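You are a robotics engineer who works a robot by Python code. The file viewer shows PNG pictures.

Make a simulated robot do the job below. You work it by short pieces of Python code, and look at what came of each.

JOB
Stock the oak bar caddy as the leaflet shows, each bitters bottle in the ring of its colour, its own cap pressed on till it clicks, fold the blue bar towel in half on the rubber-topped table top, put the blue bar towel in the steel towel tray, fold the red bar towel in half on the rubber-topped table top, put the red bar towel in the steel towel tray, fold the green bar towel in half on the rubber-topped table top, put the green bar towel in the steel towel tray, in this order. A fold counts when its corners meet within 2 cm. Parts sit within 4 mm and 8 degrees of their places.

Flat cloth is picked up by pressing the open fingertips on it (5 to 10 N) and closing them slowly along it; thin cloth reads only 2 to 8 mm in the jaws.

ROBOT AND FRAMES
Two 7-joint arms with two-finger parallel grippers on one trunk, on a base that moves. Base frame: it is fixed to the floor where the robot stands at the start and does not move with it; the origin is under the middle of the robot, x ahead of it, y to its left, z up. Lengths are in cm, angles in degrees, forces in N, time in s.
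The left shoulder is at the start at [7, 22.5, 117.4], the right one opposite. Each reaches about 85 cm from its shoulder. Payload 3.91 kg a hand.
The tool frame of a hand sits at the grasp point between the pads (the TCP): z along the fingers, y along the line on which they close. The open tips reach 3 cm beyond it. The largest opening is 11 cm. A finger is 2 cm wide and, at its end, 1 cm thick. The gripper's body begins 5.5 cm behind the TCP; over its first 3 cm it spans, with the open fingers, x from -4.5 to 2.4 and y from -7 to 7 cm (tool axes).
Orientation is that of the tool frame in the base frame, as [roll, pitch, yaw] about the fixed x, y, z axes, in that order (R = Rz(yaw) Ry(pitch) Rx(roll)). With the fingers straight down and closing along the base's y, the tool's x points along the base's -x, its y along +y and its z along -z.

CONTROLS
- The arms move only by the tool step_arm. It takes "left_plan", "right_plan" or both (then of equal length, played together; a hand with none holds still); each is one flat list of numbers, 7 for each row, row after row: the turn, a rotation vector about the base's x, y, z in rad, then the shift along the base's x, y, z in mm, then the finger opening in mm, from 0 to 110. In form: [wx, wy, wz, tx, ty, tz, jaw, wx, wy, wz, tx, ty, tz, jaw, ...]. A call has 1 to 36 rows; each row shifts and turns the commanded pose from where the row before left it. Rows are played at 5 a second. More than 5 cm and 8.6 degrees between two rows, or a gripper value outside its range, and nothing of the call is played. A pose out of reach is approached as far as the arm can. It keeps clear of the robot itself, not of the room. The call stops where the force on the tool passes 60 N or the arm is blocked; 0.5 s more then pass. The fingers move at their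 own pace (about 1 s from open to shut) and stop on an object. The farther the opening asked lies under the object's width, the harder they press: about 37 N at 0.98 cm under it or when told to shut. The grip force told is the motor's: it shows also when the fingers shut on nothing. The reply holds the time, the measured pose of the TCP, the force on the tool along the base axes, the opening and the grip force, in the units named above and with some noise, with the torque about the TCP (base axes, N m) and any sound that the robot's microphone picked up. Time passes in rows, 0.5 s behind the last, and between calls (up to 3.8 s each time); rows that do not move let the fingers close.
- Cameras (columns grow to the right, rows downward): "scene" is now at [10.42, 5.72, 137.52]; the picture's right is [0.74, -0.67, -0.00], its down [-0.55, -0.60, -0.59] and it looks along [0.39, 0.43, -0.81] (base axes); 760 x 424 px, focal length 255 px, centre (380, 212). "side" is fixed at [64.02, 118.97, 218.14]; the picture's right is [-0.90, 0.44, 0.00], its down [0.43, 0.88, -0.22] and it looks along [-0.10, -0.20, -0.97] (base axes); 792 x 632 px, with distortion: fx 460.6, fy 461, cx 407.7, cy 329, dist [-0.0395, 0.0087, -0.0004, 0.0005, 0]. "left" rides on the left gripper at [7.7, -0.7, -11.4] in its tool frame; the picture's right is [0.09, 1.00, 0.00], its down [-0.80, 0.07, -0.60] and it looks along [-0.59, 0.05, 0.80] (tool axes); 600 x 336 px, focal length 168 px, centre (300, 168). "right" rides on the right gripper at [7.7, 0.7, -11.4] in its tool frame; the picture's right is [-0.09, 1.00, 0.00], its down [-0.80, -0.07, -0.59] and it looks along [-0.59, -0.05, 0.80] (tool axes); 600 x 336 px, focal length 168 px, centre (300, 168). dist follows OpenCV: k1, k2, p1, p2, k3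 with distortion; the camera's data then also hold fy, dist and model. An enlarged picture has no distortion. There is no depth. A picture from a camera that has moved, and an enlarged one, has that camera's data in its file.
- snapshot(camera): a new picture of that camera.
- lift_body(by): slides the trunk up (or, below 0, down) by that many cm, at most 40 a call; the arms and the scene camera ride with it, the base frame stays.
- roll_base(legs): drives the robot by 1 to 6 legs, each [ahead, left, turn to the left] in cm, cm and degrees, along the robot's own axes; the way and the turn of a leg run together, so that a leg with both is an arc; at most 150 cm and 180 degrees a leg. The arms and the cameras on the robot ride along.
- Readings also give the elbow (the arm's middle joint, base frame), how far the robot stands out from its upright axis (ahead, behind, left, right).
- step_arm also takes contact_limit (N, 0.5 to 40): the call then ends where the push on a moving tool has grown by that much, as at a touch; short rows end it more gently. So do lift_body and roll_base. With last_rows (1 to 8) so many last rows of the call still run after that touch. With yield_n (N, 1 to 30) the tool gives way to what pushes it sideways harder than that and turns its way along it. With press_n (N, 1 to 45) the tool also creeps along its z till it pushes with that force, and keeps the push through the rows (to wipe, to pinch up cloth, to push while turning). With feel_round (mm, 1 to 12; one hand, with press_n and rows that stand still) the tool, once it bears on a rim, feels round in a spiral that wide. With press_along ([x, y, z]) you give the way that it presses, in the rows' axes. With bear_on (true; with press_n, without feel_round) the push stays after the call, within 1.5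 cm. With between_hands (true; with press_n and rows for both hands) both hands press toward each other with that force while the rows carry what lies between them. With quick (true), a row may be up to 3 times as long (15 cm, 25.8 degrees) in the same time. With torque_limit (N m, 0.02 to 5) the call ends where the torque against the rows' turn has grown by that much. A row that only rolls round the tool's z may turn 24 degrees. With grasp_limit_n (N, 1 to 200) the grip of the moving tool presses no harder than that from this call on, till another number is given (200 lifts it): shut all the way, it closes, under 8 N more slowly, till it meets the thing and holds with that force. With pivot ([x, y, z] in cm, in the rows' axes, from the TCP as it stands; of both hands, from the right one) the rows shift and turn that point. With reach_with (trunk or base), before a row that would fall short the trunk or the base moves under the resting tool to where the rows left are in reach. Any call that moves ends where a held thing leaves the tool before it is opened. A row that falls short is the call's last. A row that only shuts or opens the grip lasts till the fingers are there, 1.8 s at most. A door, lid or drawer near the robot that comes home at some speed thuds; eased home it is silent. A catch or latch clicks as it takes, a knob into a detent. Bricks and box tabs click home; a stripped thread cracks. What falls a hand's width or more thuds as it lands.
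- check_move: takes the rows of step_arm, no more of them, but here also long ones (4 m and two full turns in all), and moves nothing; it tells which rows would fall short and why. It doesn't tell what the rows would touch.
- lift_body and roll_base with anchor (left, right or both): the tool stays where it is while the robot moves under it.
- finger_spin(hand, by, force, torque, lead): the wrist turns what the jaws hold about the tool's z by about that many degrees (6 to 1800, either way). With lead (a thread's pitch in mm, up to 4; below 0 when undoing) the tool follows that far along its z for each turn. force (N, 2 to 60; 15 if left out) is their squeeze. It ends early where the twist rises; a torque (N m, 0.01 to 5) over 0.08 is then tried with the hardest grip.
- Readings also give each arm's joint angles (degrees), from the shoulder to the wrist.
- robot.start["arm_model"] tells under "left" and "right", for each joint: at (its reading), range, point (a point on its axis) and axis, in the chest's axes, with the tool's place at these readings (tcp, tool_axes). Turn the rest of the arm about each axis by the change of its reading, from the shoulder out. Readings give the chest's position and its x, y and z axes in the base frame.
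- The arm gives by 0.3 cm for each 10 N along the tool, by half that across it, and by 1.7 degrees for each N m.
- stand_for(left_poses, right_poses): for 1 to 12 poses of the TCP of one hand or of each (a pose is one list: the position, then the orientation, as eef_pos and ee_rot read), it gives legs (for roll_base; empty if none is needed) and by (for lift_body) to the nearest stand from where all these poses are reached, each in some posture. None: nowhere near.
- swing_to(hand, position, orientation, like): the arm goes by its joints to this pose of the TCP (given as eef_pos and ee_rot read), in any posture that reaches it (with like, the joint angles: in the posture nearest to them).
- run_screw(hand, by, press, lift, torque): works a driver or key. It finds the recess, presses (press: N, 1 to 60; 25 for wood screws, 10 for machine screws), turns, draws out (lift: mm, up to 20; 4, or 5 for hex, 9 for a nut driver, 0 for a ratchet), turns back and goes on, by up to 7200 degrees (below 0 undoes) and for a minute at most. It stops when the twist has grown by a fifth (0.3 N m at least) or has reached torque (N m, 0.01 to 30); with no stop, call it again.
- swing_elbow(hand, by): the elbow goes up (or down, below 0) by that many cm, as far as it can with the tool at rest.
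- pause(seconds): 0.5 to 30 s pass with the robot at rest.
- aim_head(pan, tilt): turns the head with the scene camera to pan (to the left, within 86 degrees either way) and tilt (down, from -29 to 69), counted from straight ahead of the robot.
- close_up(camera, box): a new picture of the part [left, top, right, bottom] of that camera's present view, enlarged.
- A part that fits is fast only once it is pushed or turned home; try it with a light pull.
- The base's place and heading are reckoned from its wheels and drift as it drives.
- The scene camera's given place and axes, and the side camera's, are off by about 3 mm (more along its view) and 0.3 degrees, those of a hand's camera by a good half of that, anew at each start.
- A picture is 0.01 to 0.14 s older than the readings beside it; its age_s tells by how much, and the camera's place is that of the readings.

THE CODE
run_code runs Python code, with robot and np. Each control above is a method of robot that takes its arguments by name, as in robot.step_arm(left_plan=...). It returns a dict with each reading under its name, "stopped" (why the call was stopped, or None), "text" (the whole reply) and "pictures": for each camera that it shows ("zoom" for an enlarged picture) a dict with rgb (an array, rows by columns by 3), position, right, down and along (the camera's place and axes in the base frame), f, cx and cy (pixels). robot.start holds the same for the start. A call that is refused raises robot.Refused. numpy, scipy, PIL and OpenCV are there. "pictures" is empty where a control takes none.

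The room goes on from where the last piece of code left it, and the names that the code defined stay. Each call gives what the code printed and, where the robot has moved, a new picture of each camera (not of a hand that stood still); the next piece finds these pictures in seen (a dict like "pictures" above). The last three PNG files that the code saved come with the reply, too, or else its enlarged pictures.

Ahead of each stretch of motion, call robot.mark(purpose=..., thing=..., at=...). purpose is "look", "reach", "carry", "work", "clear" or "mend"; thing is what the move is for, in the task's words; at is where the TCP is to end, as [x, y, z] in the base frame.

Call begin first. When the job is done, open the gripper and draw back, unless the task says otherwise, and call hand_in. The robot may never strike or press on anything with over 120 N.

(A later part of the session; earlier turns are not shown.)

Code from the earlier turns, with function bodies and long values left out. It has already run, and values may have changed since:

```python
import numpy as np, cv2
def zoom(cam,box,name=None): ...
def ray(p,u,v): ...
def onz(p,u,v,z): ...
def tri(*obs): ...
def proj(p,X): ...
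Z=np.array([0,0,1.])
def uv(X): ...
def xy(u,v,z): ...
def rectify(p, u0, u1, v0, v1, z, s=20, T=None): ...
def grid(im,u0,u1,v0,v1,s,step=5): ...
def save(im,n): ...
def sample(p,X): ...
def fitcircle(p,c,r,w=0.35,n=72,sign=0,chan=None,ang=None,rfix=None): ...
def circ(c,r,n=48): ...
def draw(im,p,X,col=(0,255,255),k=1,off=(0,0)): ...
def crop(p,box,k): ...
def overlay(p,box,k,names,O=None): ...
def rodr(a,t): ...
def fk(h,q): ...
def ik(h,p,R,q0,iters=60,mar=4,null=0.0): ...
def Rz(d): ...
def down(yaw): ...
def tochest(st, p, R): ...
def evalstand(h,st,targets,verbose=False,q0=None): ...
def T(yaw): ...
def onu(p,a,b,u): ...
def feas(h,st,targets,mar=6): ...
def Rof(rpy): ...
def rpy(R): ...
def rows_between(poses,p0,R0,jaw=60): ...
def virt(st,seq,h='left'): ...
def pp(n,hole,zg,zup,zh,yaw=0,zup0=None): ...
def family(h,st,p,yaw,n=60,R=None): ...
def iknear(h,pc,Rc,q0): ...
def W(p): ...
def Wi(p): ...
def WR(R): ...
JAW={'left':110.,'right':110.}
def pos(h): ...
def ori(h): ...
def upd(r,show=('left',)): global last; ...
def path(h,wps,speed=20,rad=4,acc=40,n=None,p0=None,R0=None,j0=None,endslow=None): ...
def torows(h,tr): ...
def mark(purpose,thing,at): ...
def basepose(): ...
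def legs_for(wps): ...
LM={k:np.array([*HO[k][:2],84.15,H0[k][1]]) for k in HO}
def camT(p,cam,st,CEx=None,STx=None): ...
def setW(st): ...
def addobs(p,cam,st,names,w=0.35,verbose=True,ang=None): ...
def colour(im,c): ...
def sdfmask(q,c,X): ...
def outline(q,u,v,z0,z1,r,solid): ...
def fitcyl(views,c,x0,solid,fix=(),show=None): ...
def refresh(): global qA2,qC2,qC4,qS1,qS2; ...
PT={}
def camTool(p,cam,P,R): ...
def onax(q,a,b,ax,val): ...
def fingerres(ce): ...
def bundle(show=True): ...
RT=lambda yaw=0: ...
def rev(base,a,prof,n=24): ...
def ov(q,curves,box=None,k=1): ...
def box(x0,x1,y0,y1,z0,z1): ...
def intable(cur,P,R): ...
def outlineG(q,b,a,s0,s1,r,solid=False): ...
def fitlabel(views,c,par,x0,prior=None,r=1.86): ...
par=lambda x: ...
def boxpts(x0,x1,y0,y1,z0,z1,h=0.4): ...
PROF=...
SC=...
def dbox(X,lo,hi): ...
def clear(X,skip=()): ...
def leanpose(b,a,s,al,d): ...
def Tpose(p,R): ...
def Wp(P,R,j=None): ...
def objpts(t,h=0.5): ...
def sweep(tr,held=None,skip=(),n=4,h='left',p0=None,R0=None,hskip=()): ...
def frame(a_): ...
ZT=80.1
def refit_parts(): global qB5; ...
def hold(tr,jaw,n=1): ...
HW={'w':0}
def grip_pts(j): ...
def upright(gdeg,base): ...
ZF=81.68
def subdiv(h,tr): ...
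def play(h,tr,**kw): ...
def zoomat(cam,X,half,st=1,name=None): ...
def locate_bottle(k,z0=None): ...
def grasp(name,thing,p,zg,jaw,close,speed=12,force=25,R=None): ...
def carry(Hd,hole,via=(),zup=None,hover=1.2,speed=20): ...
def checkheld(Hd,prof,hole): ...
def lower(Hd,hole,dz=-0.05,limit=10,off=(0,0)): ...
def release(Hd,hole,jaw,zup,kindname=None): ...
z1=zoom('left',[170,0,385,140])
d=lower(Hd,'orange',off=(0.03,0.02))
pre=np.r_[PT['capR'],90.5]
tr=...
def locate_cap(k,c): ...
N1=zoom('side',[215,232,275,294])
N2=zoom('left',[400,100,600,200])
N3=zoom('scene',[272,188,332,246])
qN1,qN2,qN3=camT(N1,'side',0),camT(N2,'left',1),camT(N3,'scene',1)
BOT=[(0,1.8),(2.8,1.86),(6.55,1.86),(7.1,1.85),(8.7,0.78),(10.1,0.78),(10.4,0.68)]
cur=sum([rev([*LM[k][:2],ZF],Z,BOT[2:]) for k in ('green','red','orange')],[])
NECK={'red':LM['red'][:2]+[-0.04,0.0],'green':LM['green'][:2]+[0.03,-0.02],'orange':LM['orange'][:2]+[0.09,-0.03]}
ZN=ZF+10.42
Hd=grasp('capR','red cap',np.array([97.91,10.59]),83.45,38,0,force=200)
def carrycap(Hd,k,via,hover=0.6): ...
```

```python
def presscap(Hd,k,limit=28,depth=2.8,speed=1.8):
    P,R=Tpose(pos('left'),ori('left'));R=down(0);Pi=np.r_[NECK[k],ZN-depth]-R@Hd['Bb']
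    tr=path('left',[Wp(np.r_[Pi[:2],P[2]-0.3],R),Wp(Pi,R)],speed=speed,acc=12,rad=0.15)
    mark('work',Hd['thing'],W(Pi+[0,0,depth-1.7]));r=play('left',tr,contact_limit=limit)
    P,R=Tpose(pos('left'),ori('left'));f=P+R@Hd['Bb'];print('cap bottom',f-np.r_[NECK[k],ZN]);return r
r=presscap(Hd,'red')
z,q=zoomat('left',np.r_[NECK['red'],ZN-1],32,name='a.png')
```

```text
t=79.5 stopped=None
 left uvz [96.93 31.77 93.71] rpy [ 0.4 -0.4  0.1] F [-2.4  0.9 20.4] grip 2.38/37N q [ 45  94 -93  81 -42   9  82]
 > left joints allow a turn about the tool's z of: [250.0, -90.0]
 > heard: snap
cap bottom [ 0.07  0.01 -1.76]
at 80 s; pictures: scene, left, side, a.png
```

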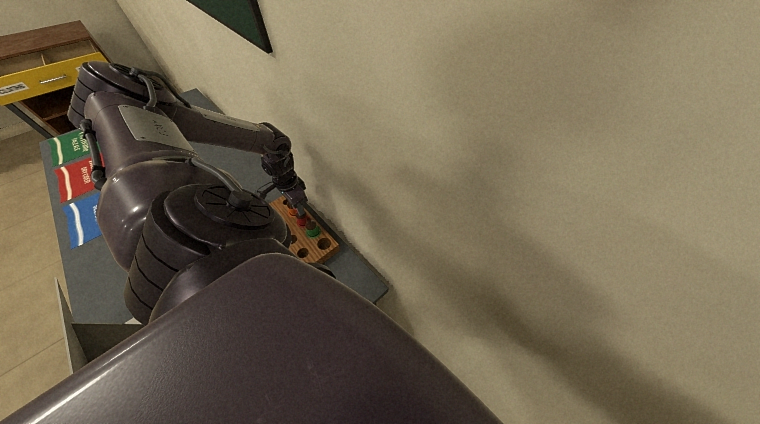

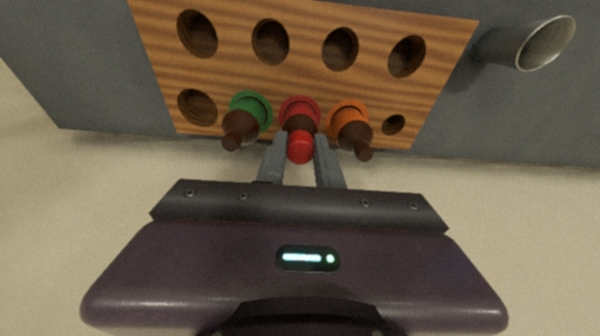

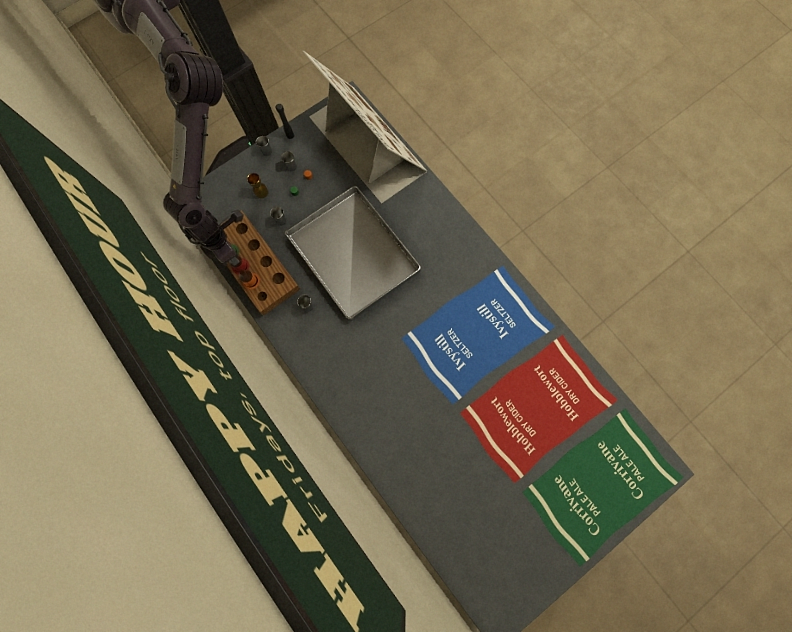

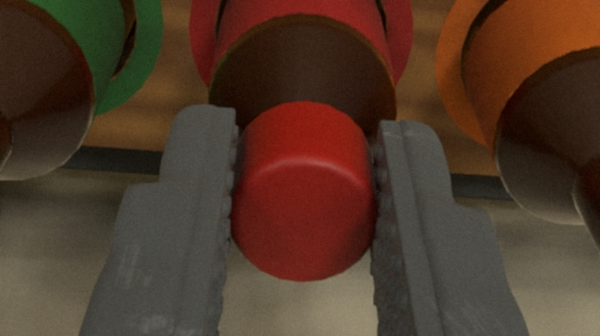

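```python
def rel(h,ds,jaw,**kw):
    rows=[]
    for i,d in enumerate(ds): rows+=[0.,0.,0.]+[float(x) for x in WR(np.array(d,float))*10]+[float(jaw if np.isscalar(jaw) else jaw[i])]
    r=robot.step_arm(**{h+'_plan':rows},**kw);JAW[h]=float(jaw if np.isscalar(jaw) else jaw[-1]);return upd(r,(h,))
def pulltest(Hd,k,back):
    z0,q0=zoomat('left',np.r_[NECK[k],ZN-3],32)
    mark('work',Hd['thing'],pos('left')+[0,0,0.6])
    rel('left',[[0,0,(back+0.6)/3]]*3,0)
    P,R=Tpose(pos('left'),ori('left'));bb=P+R@Hd['Bb'];up=bb[2]-(ZN-1.7);print('raised',up)
    z1,q1=zoomat('left',np.r_[NECK[k],ZN-3],32)
    a_=ov(q0,rev([*NECK[k],ZF],Z,[(2.8,1.86),(6.55,1.86)]),[130,0,470,336],2);b_=ov(q1,rev([*bb[:2],ZF+up],Z,[(2.8,1.86),(6.55,1.86)]),[130,0,470,336],2)
    save(np.hstack([a_,b_]),'a.png');return up
up=pulltest(Hd,'red',1.04)
```

```text
t=80.5 stopped=None
 left uvz [96.9  31.77 94.25] rpy [ 0.2 -0.1 -0.1] F [-1.8 -0.2 -2.4] grip 2.35/37N q [ 45  96 -92  83 -44   9  81]
 > left joints allow a turn about the tool's z of: [250.0, -90.0]
raised 0.4798677550085273
at 81 s; pictures: scene, left, side, a.png
```

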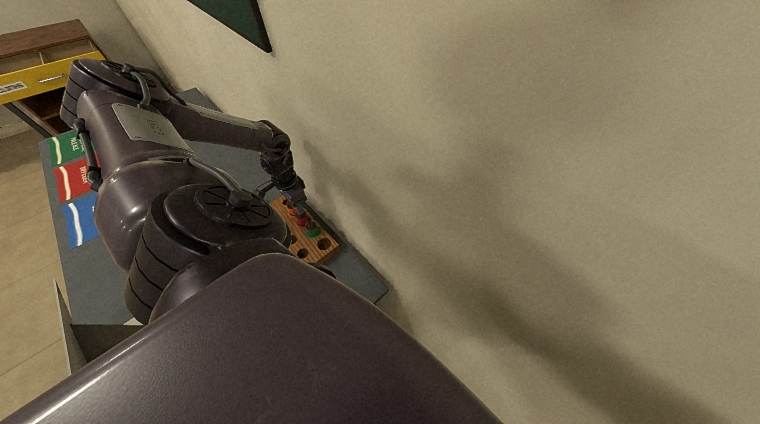

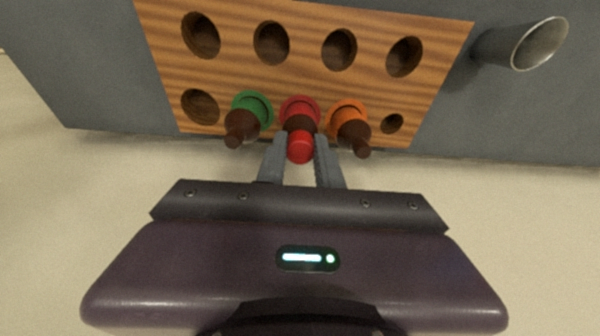

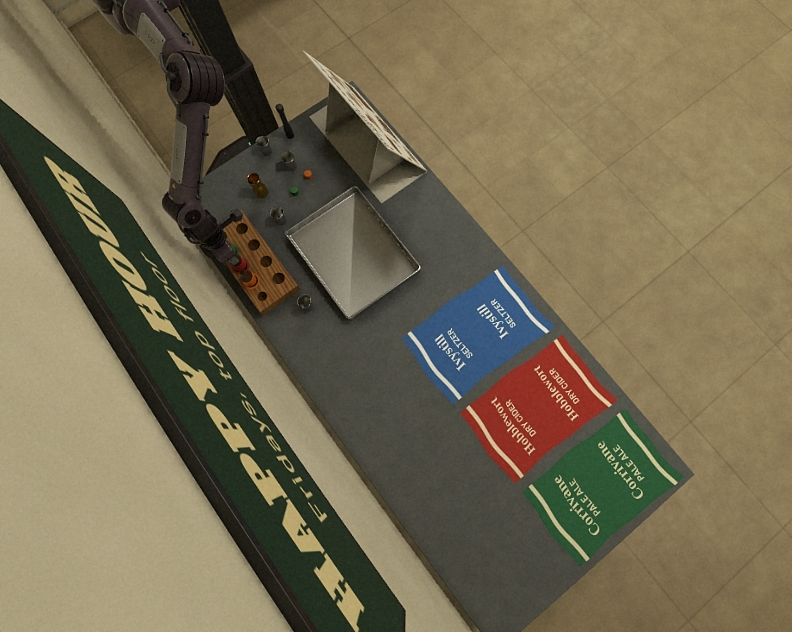

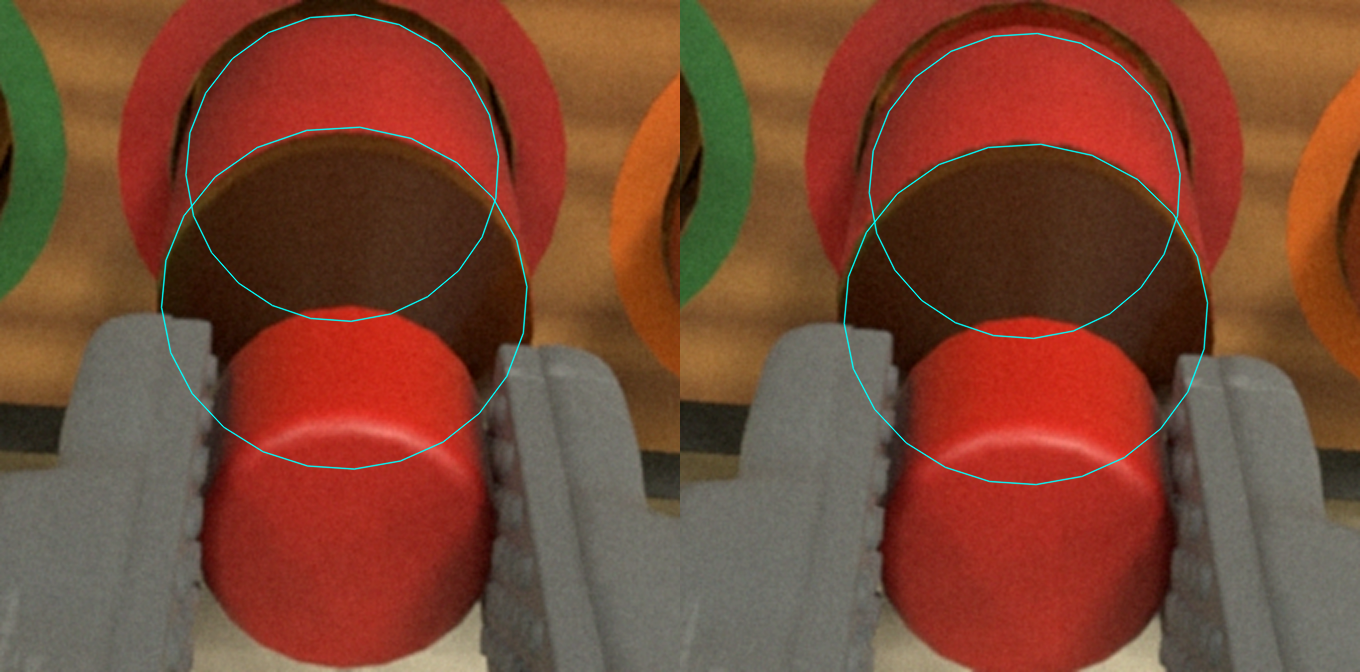

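```python
PROF['capped']=[(0,1.86),(7.1,1.86),(8.2,1.25),(10.75,1.25)]
def setback(Hd,k,up,zup=97):
    P,R=Tpose(pos('left'),ori('left'));P1=P-[0,0,up+0.03];SC[k]=('capped',SC[k][1]);HW['w']=0
    out=np.r_[P[:2],zup]
    tr=[Wp(P-[0,0,up*0.6],R,0),Wp(P1,R,0),Wp(P1,R,0),Wp(P1,R,38)]+path('left',[Wp(out,down(0),38)],speed=20,acc=40,j0=38,p0=W(P1))
    mark('clear',Hd['thing'],W(out));play('left',tr)
setback(Hd,'red',up)
PT['capG']=np.array([68.6,18.83])
pre=np.r_[PT['capG'],90.5]
tr=path('left',[Wp(np.r_[72,20.5,97.5],down(0),40),Wp(pre,down(0),40)],speed=21,acc=30,rad=6);print(len(tr),sweep(tr,n=5))
mark('reach','green cap',W(np.r_[PT['capG'],83.45]))
play('left',tr)
p2,e=locate_cap('capG','green')
```

```text
t=83.0 stopped=None
 left uvz [96.9  31.74 97.06] rpy [-0.4  0.1 -0.1] F [-0.8  0.4 -1.8] grip 3.76/0N q [ 46  99 -89  86 -48  10  80]
 > left joints allow a turn about the tool's z of: [250.0, -90.0]
12 [(1.64, 'red', 1), (2.46, 'green', 1), (3.04, 'orange', 0), (3.83, 'wall', 0), (4.71, 'cupD', 11)]
t=86.4 stopped=None
 left uvz [68.6  18.83 90.5 ] rpy [-0.2  0.  -0.1] F [ 1.3  2.5 -0.4] grip 4.07/0N q [  46  110 -144  109    6   -5   73]
 > left joints allow a turn about the tool's z of: [250.0, -100.0]
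capG seen at [68.62 18.88 80.1  81.89  1.21] shift [0.02 0.05] err 0.014
at 86 s; pictures: scene, left, side, a.png
```

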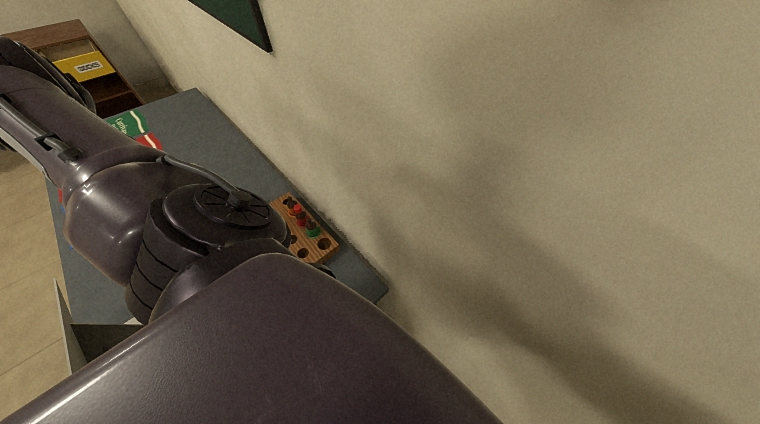

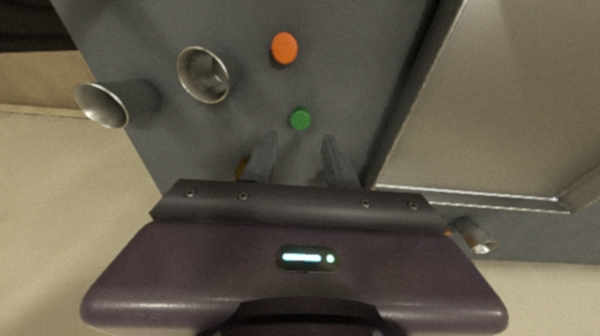

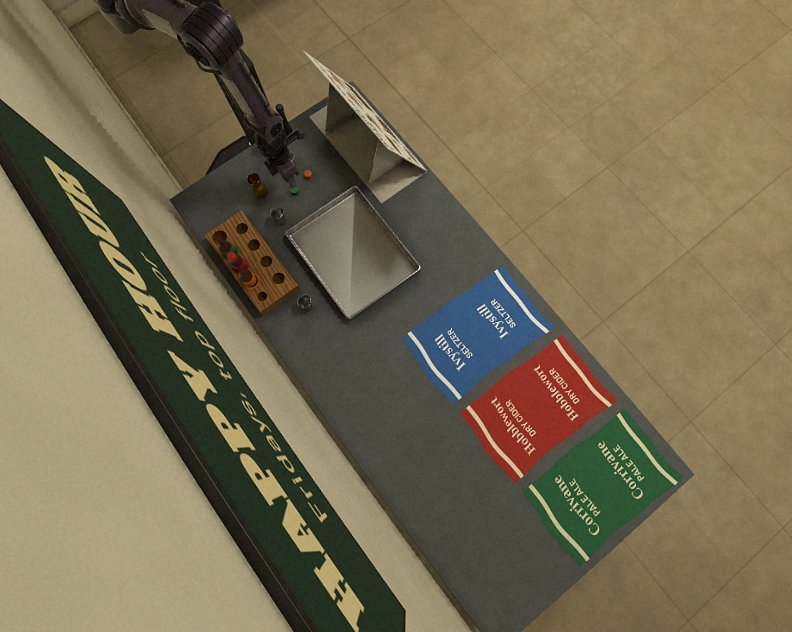

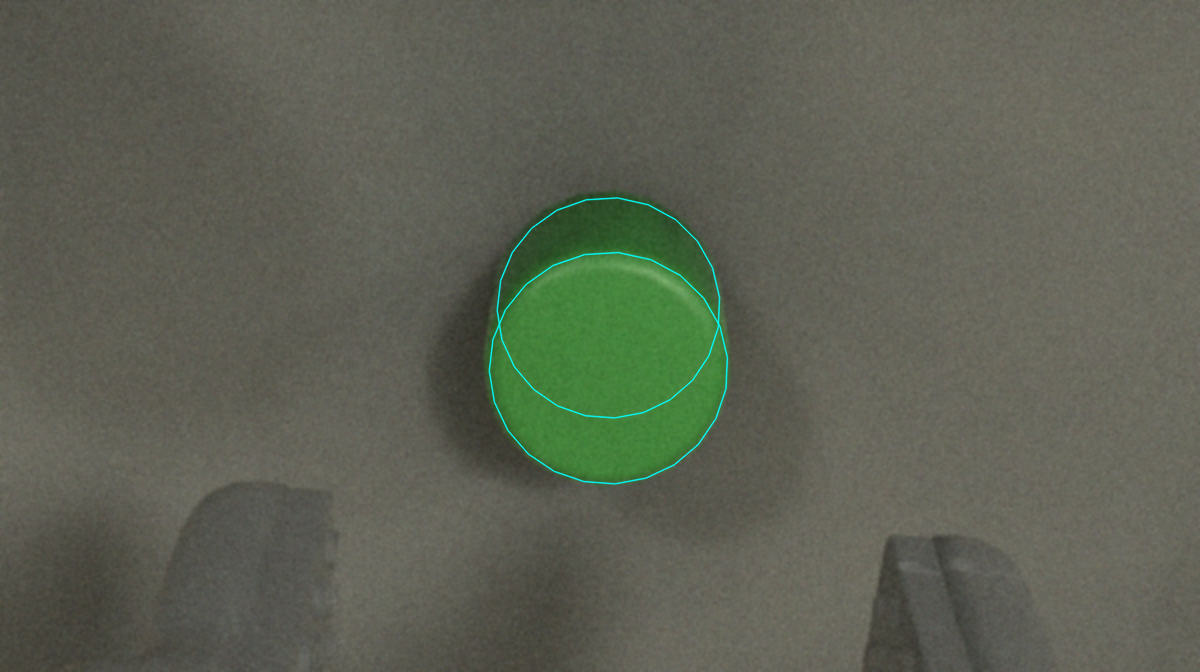

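```python
z,q=zoomat('left',[*PT['capO'],ZT+1],28);x,e=fitcyl([q],'orange',np.r_[PT['capO'],ZT,ZT+1.9,1.2],True,fix=(2,3));print('capO',x,e);PT['capO']=x[:2].copy()
z=zoom('left',[60,30,250,140]);q=camT(z,'left',1)
save(ov(q,[circ(LM['o'+k][:3],2.08) for k in ('cupC','cupD')]+[circ([*LM['o'+k][:2],ZT],1.65) for k in ('cupC','cupD')],None,2),'b.png')
Hd=grasp('capG','green cap',p2-[0.03,0.01],83.45,38,0,force=200)
q=carrycap(Hd,'green',[(69,19,91),(76,20.5,97),(92,25.3,98)])
```

```text
capO [61.6  16.73 80.1  82.    1.22] 0.00715556210155671
clear [(0.35, 'table', 5), (3.48, 'cupD', 5), (4.7, 'capO', 5)]
t=88.6 stopped=None
 left uvz [68.6  18.76 83.39] rpy [0.5 0.  0.4] F [-1.8  1.8 -1.2] grip 2.38/37N q [  29   85 -141   96   22  -10   91]
 > left joints allow a turn about the tool's z of: [260.0, -80.0]
in hand [0.01 0.08 3.29]
14 clear [(0.7, 'held-green', 13), (0.95, 'green', 13), (2.54, 'red', 13), (3.54, 'held-red', 13), (3.56, 'cupD', 0)]
t=92.4 stopped=None
 left uvz [96.95 25.89 96.08] rpy [-0.2  0.  -0.1] F [-1.2  1.  -1.1] grip 2.38/37N q [ 25 101 -74  97 -42   4  91]
 > left joints allow a turn about the tool's z of: [270.0, -80.0]
cap off [0.03 0.11 0.69]
at 92 s; pictures: scene, left, side, b.png, a.png
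```

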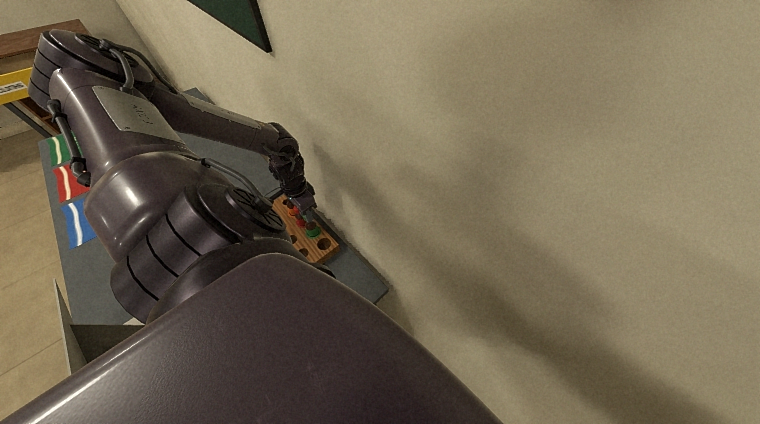

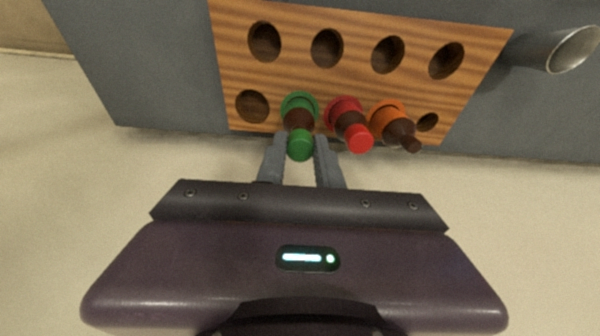

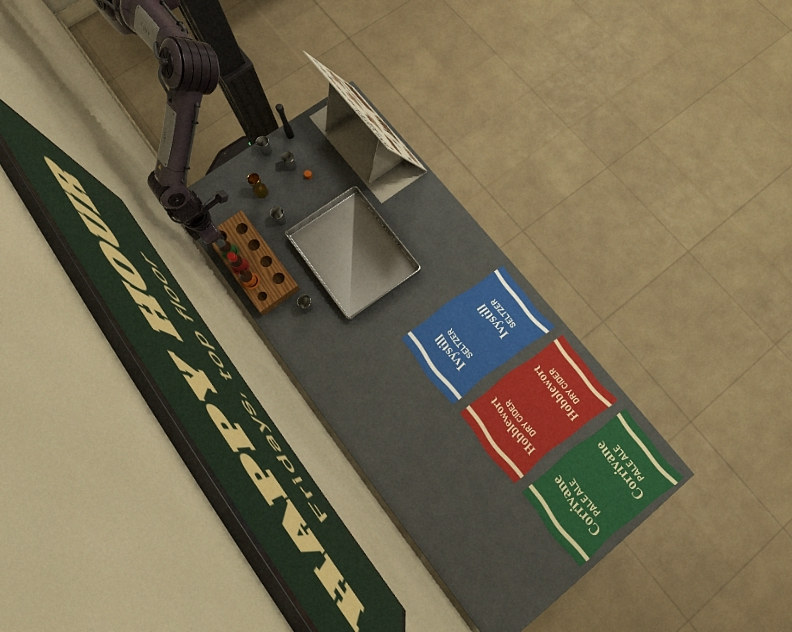

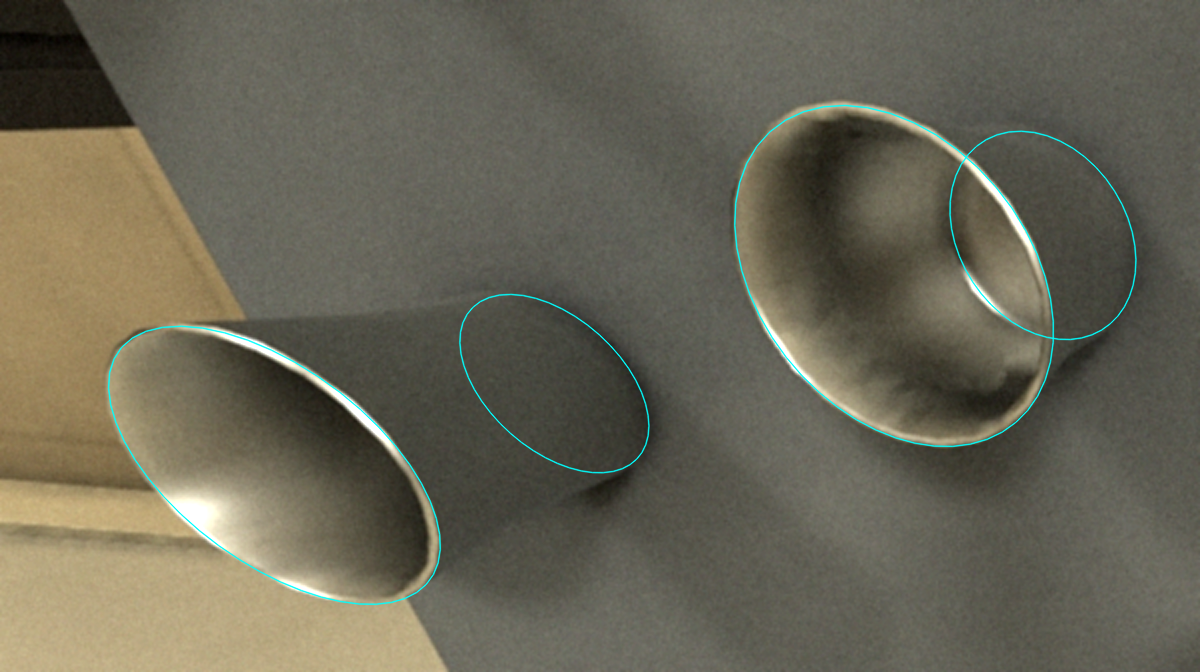

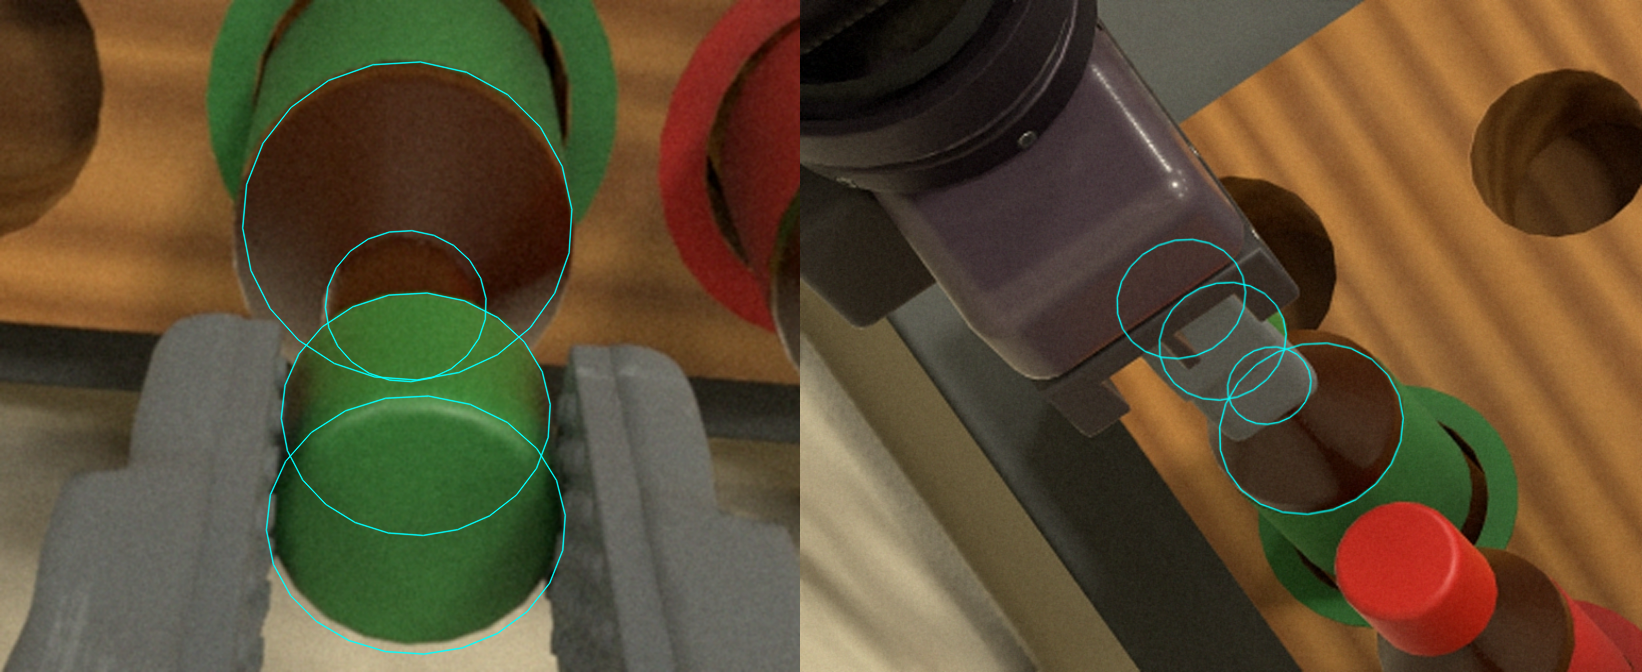

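```python
NECK['green']+=[0.02,-0.02]
r=presscap(Hd,'green')
assert 'snap' in r['text'] or 'click' in r['text']
P,R=Tpose(pos('left'),ori('left'));back=(P+R@Hd['Bb'])[2]-(ZN-2.8) if not r['stopped'] else 0.3
up=pulltest(Hd,'green',back)
```

```text
t=95.0 stopped=None
 left uvz [96.93 25.69 93.62] rpy [ 0.2 -0.3  0.1] F [-1.3  0.9 22.3] grip 2.38/37N q [ 24  97 -75  94 -39   3  90]
 > left joints allow a turn about the tool's z of: [260.0, -80.0]
 > heard: snap
cap bottom [ 0.01 -0.04 -1.77]
t=95.9 stopped=None
 left uvz [96.85 25.7  94.17] rpy [-0.1  0.  -0. ] F [-0.2  1.1 -3.7] grip 2.35/37N q [ 24  98 -74  95 -40   3  91]
 > left joints allow a turn about the tool's z of: [260.0, -80.0]
raised 0.4791532119118216
at 96 s; pictures: scene, left, side, a.png
```

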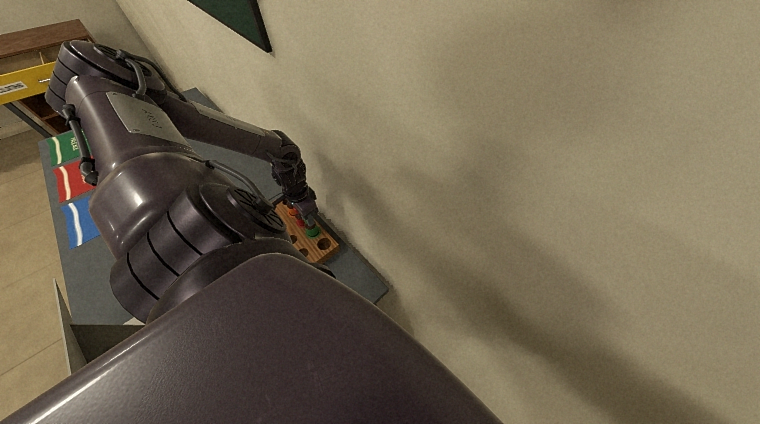

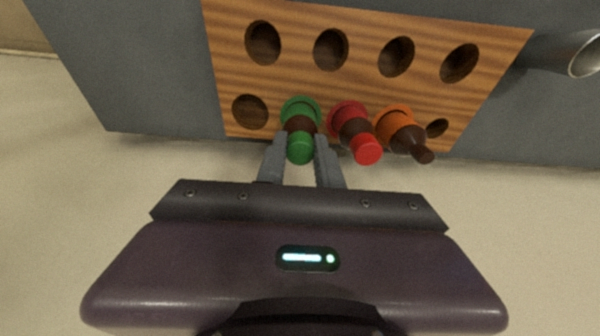

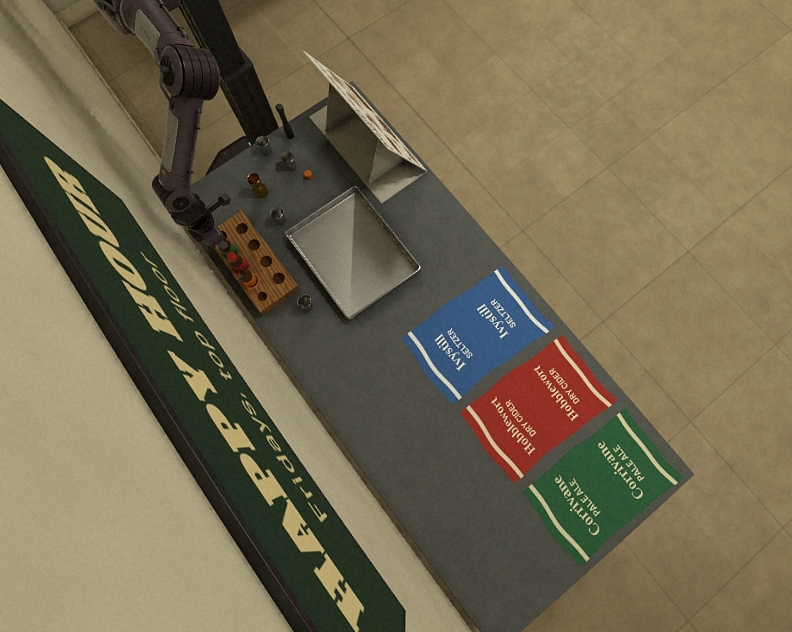

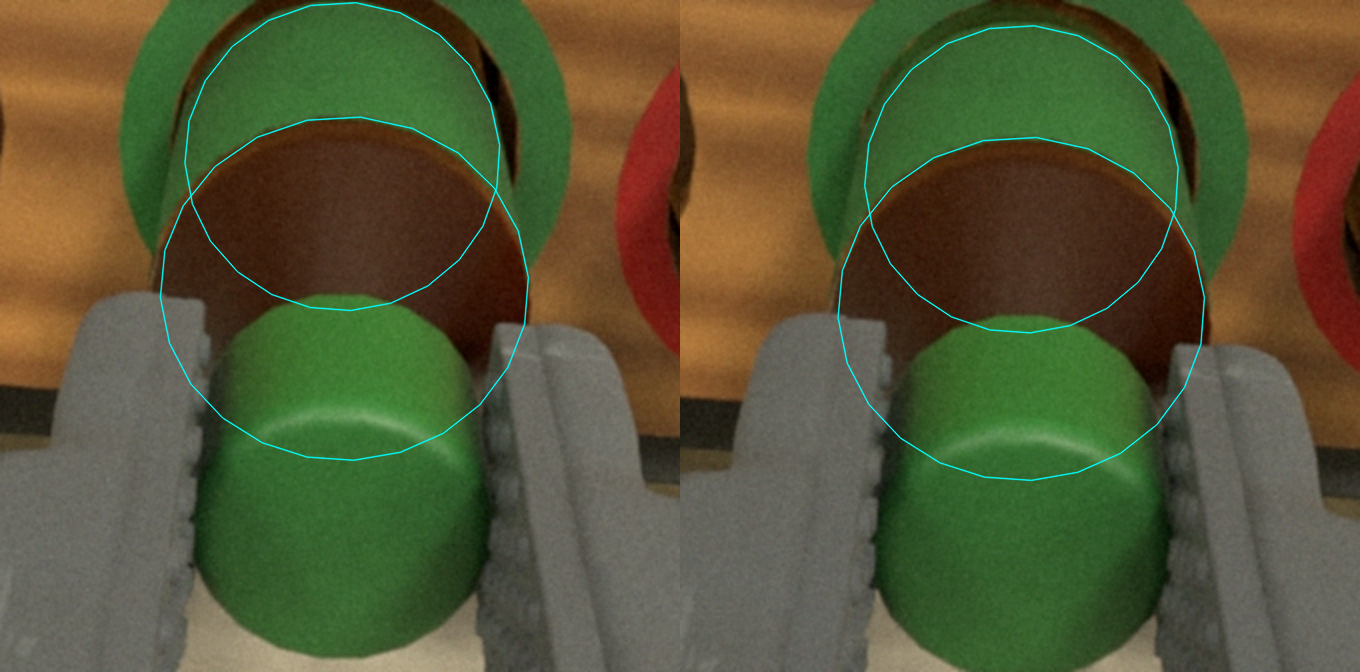

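```python
setback(Hd,'green',up)
pre=np.r_[PT['capO'],90.5]
tr=path('left',[Wp(np.r_[66,18.5,97.5],down(0),37),Wp(pre,down(0),37)],speed=21,acc=30,rad=6);print(len(tr),sweep(tr,n=5))
print(robot.check_move(left_plan=torows('left',tr+[Wp(np.r_[PT['capO'],83.45],down(0),37)]))['text'])
mark('reach','orange cap',W(np.r_[PT['capO'],83.45]))
play('left',tr)
p2,e=locate_cap('capO','orange')
```

```text
t=98.2 stopped=None
 left uvz [96.95 25.68 97.  ] rpy [-0.2  0.1 -0. ] F [-1.9  2.2 -1.1] grip 3.76/0N q [ 25 102 -72  99 -42   4  91]
 > left joints allow a turn about the tool's z of: [270.0, -80.0]
13 [(1.6, 'green', 1), (2.36, 'cupD', 12), (2.48, 'red', 0), (3.81, 'wall', 0), (5.43, 'capO', 12)]
every row is in reach
t=101.9 stopped=None
 left uvz [61.54 16.78 90.56] rpy [ 0.3 -0.1 -0. ] F [-0.9  1.1 -1.3] grip 3.76/0N q [   7   92 -133  105   36  -10   81]
 > left joints allow a turn about the tool's z of: [250.0, -90.0]
capO seen at [62.06 16.78 80.1  80.65  1.3 ] shift [0.46 0.05] err 0.007
at 102 s; pictures: scene, left, side, a.png
```

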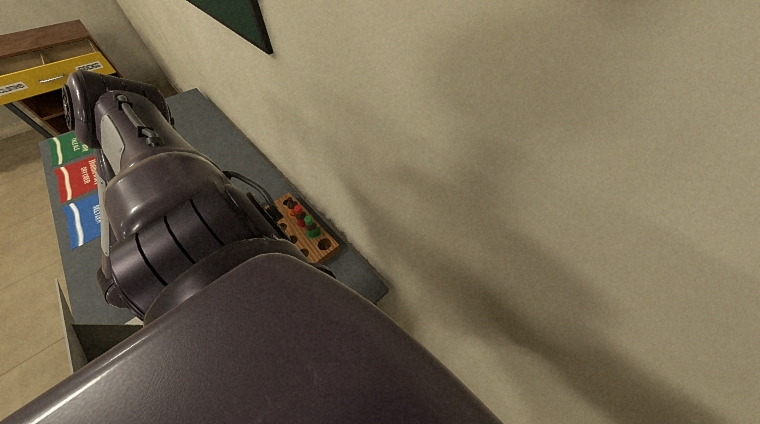

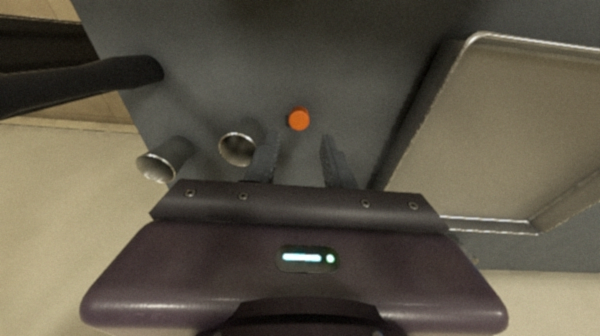

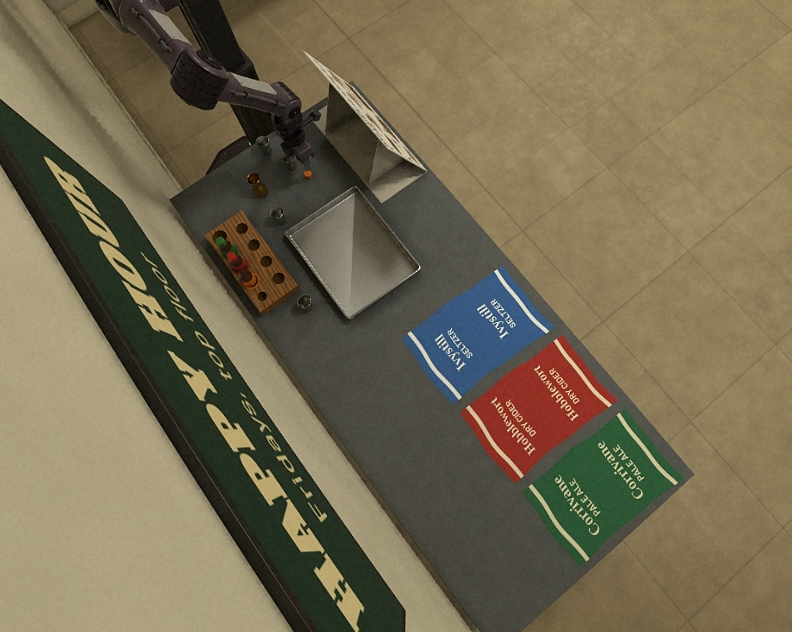

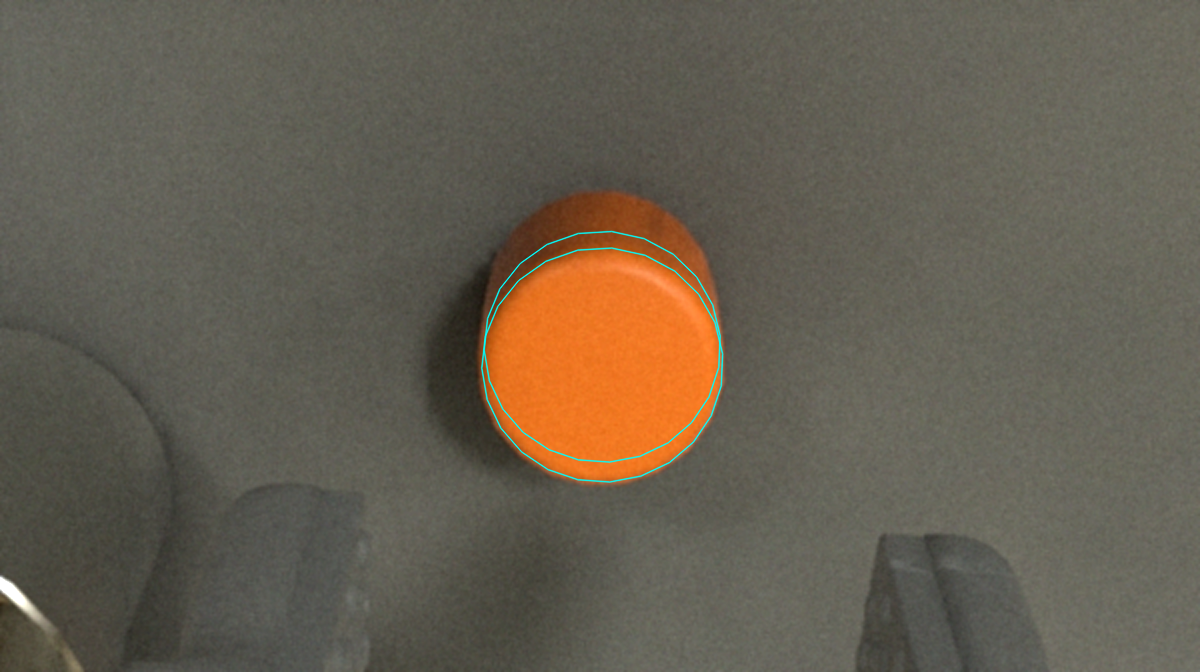

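```python
z,q=zoomat('left',[*PT['capO'],ZT+1],28)
c,r_,e=fitcircle(q,[*PT['capO'],ZT+1.9],1.2,w=0.25,sign=-1);print(c,r_,e)
zm=zoom('left',[0,20,200,132]);qm=camT(zm,'left',1)
MUD=[(0,1.25),(0.3,1.3),(4,1.3),(5.5,1.0),(9,0.9),(12.3,0.9),(13.2,1.2),(14.3,1.2),(14.55,0.9)]
im=np.clip(crop(qm,[0,0,600,336],2)*2.0,0,255).astype(np.uint8)
for cc in rev([*PT['mud'],ZT],Z,MUD): draw(im,qm,cc,k=2)
save(im,'b.png')
assert np.linalg.norm(c[:2]-PT['capO'])<0.2
Hd=grasp('capO','orange cap',(c[:2]+PT['capO'])/2,83.45,36,0,force=200)
q=carrycap(Hd,'orange',[(61.8,17.2,90.5),(70,22,96.5),(91,37,98)])
```

```text
[61.58 16.72 82.  ] 1.222872713764102 0.009419276756854278
clear [(0.35, 'table', 5), (1.15, 'cupD', 5), (6.61, 'leaflet', 0)]
t=104.1 stopped=None
 left uvz [61.55 16.68 83.4 ] rpy [-0.2 -0.1 -0. ] F [-1.2  1.   0. ] grip 2.33/37N q [  -4   80 -119   92   34  -12   88]
 > left joints allow a turn about the tool's z of: [260.0, -80.0]
in hand [-0.04  0.05  3.3 ]
17 clear [(0.67, 'held-orange', 16), (0.95, 'orange', 16), (1.73, 'cupD', 0), (2.52, 'red', 16), (3.5, 'held-red', 16)]
t=108.5 stopped=None
 left uvz [97.09 37.77 96.02] rpy [ 0.1  0.  -0. ] F [-0.2  1.9 -0.7] grip 2.33/37N q [  0  94 -48  70 -44  19  77]
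 > left joints allow a turn about the tool's z of: [290.0, -90.0]
cap off [0.13 0.02 0.62]
at 109 s; pictures: scene, left, side, b.png, a.png
```

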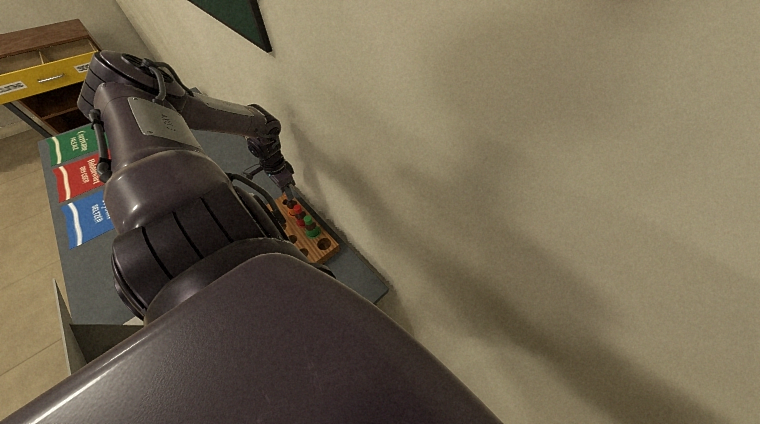

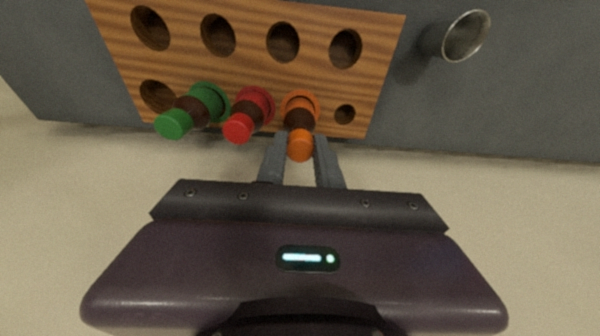

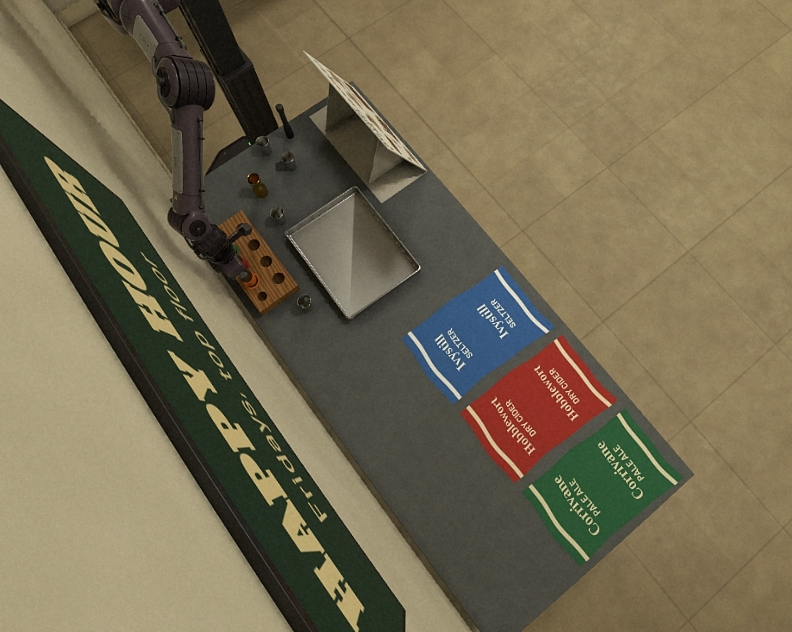

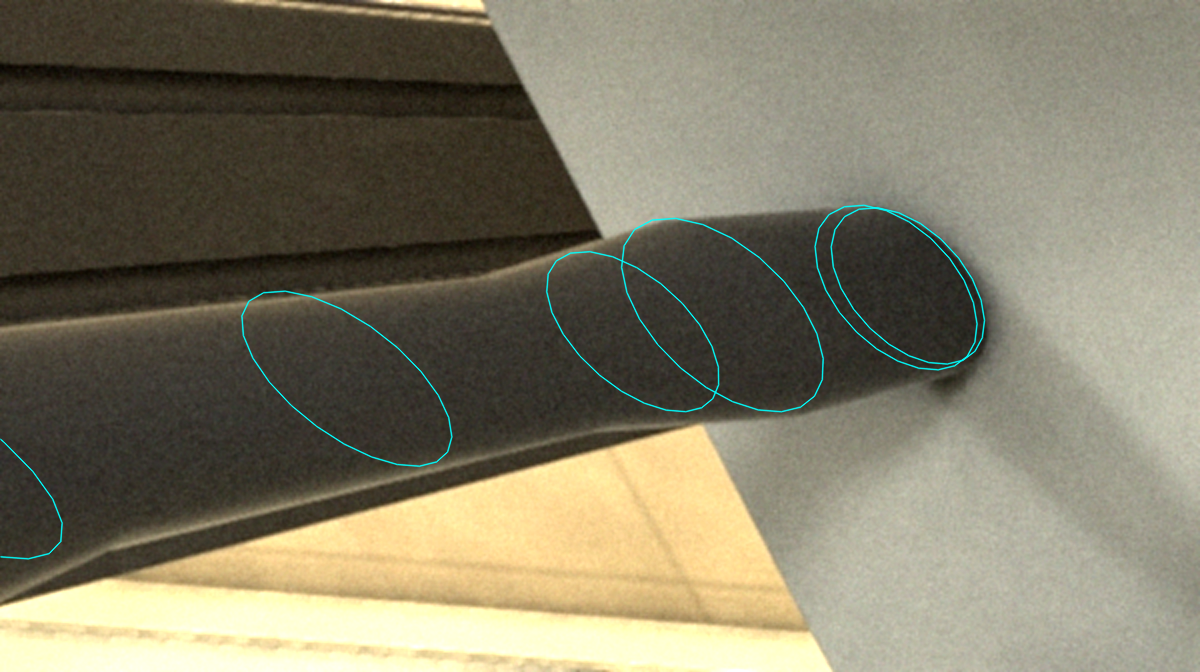

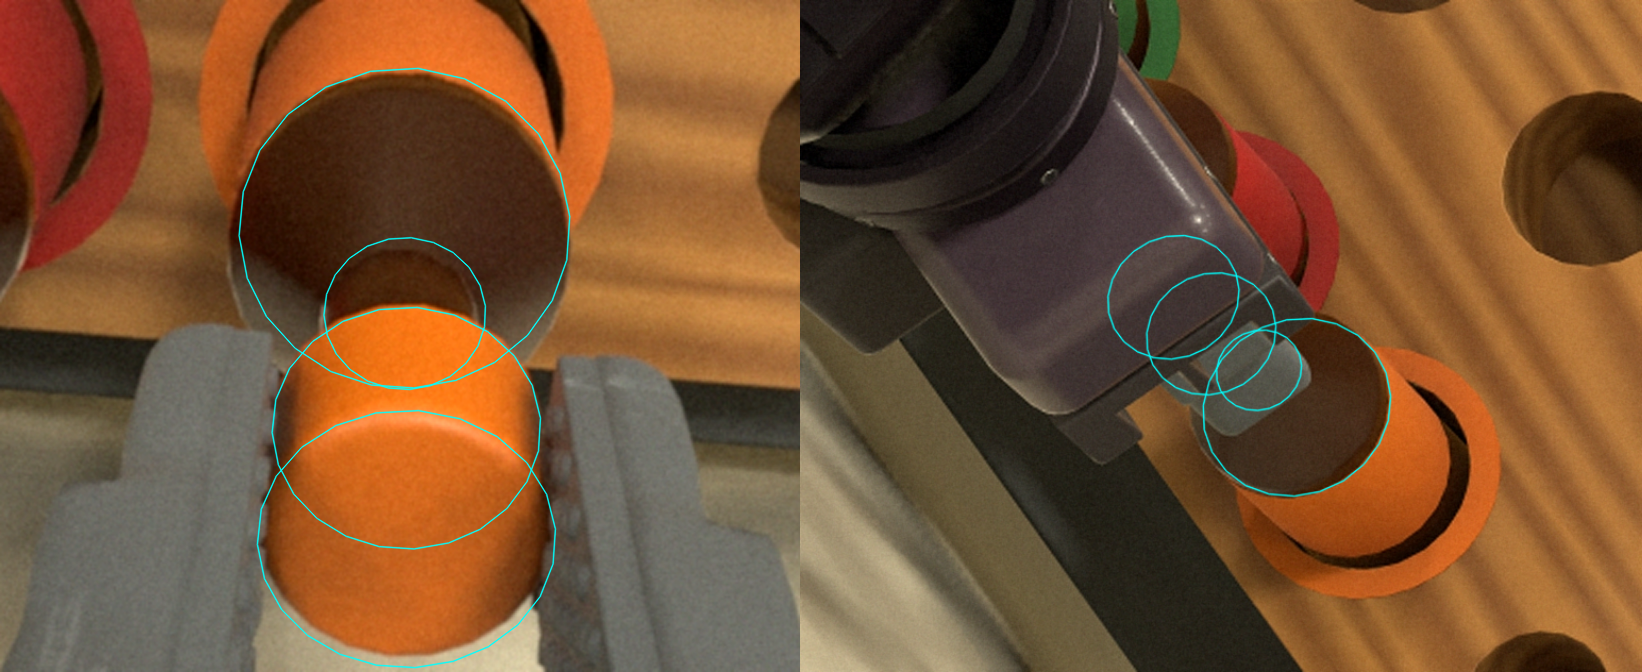

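```python
NECK['orange']+=[0.04,-0.04];Hd['Bb'][0]+=0.03
r=presscap(Hd,'orange')
assert 'snap' in r['text'] or 'click' in r['text']
P,R=Tpose(pos('left'),ori('left'));back=(P+R@Hd['Bb'])[2]-(ZN-2.8) if not r['stopped'] else 0.3
up=pulltest(Hd,'orange',back)
```

```text
t=111.5 stopped=stopped in row 11 (left hand): the force on the tool changed by as much as was asked; the commanded pose now lies on the row's line, as far along as the tool got
 left uvz [97.17 38.02 94.14] rpy [0.4 0.  0.2] F [-2.  -1.3  3.9] grip 2.33/37N q [  0  90 -47  65 -46  17  73]
 > left joints allow a turn about the tool's z of: [240.0, -100.0]
 > heard: snap
 > stopped in row 11 (left hand): the force on the tool changed by as much as was asked; the commanded pose now lies on the row's line, as far along as the tool got
cap bottom [ 0.15  0.33 -1.26]
t=112.5 stopped=None
 left uvz [97.2  38.05 94.66] rpy [ 0.5 -0.2  0.2] F [ 0.2  2.  -3.8] grip 2.33/37N q [  0  91 -47  67 -45  18  75]
 > left joints allow a turn about the tool's z of: [240.0, -90.0]
raised 0.9602685280390517
at 112 s; pictures: scene, left, side, a.png
```

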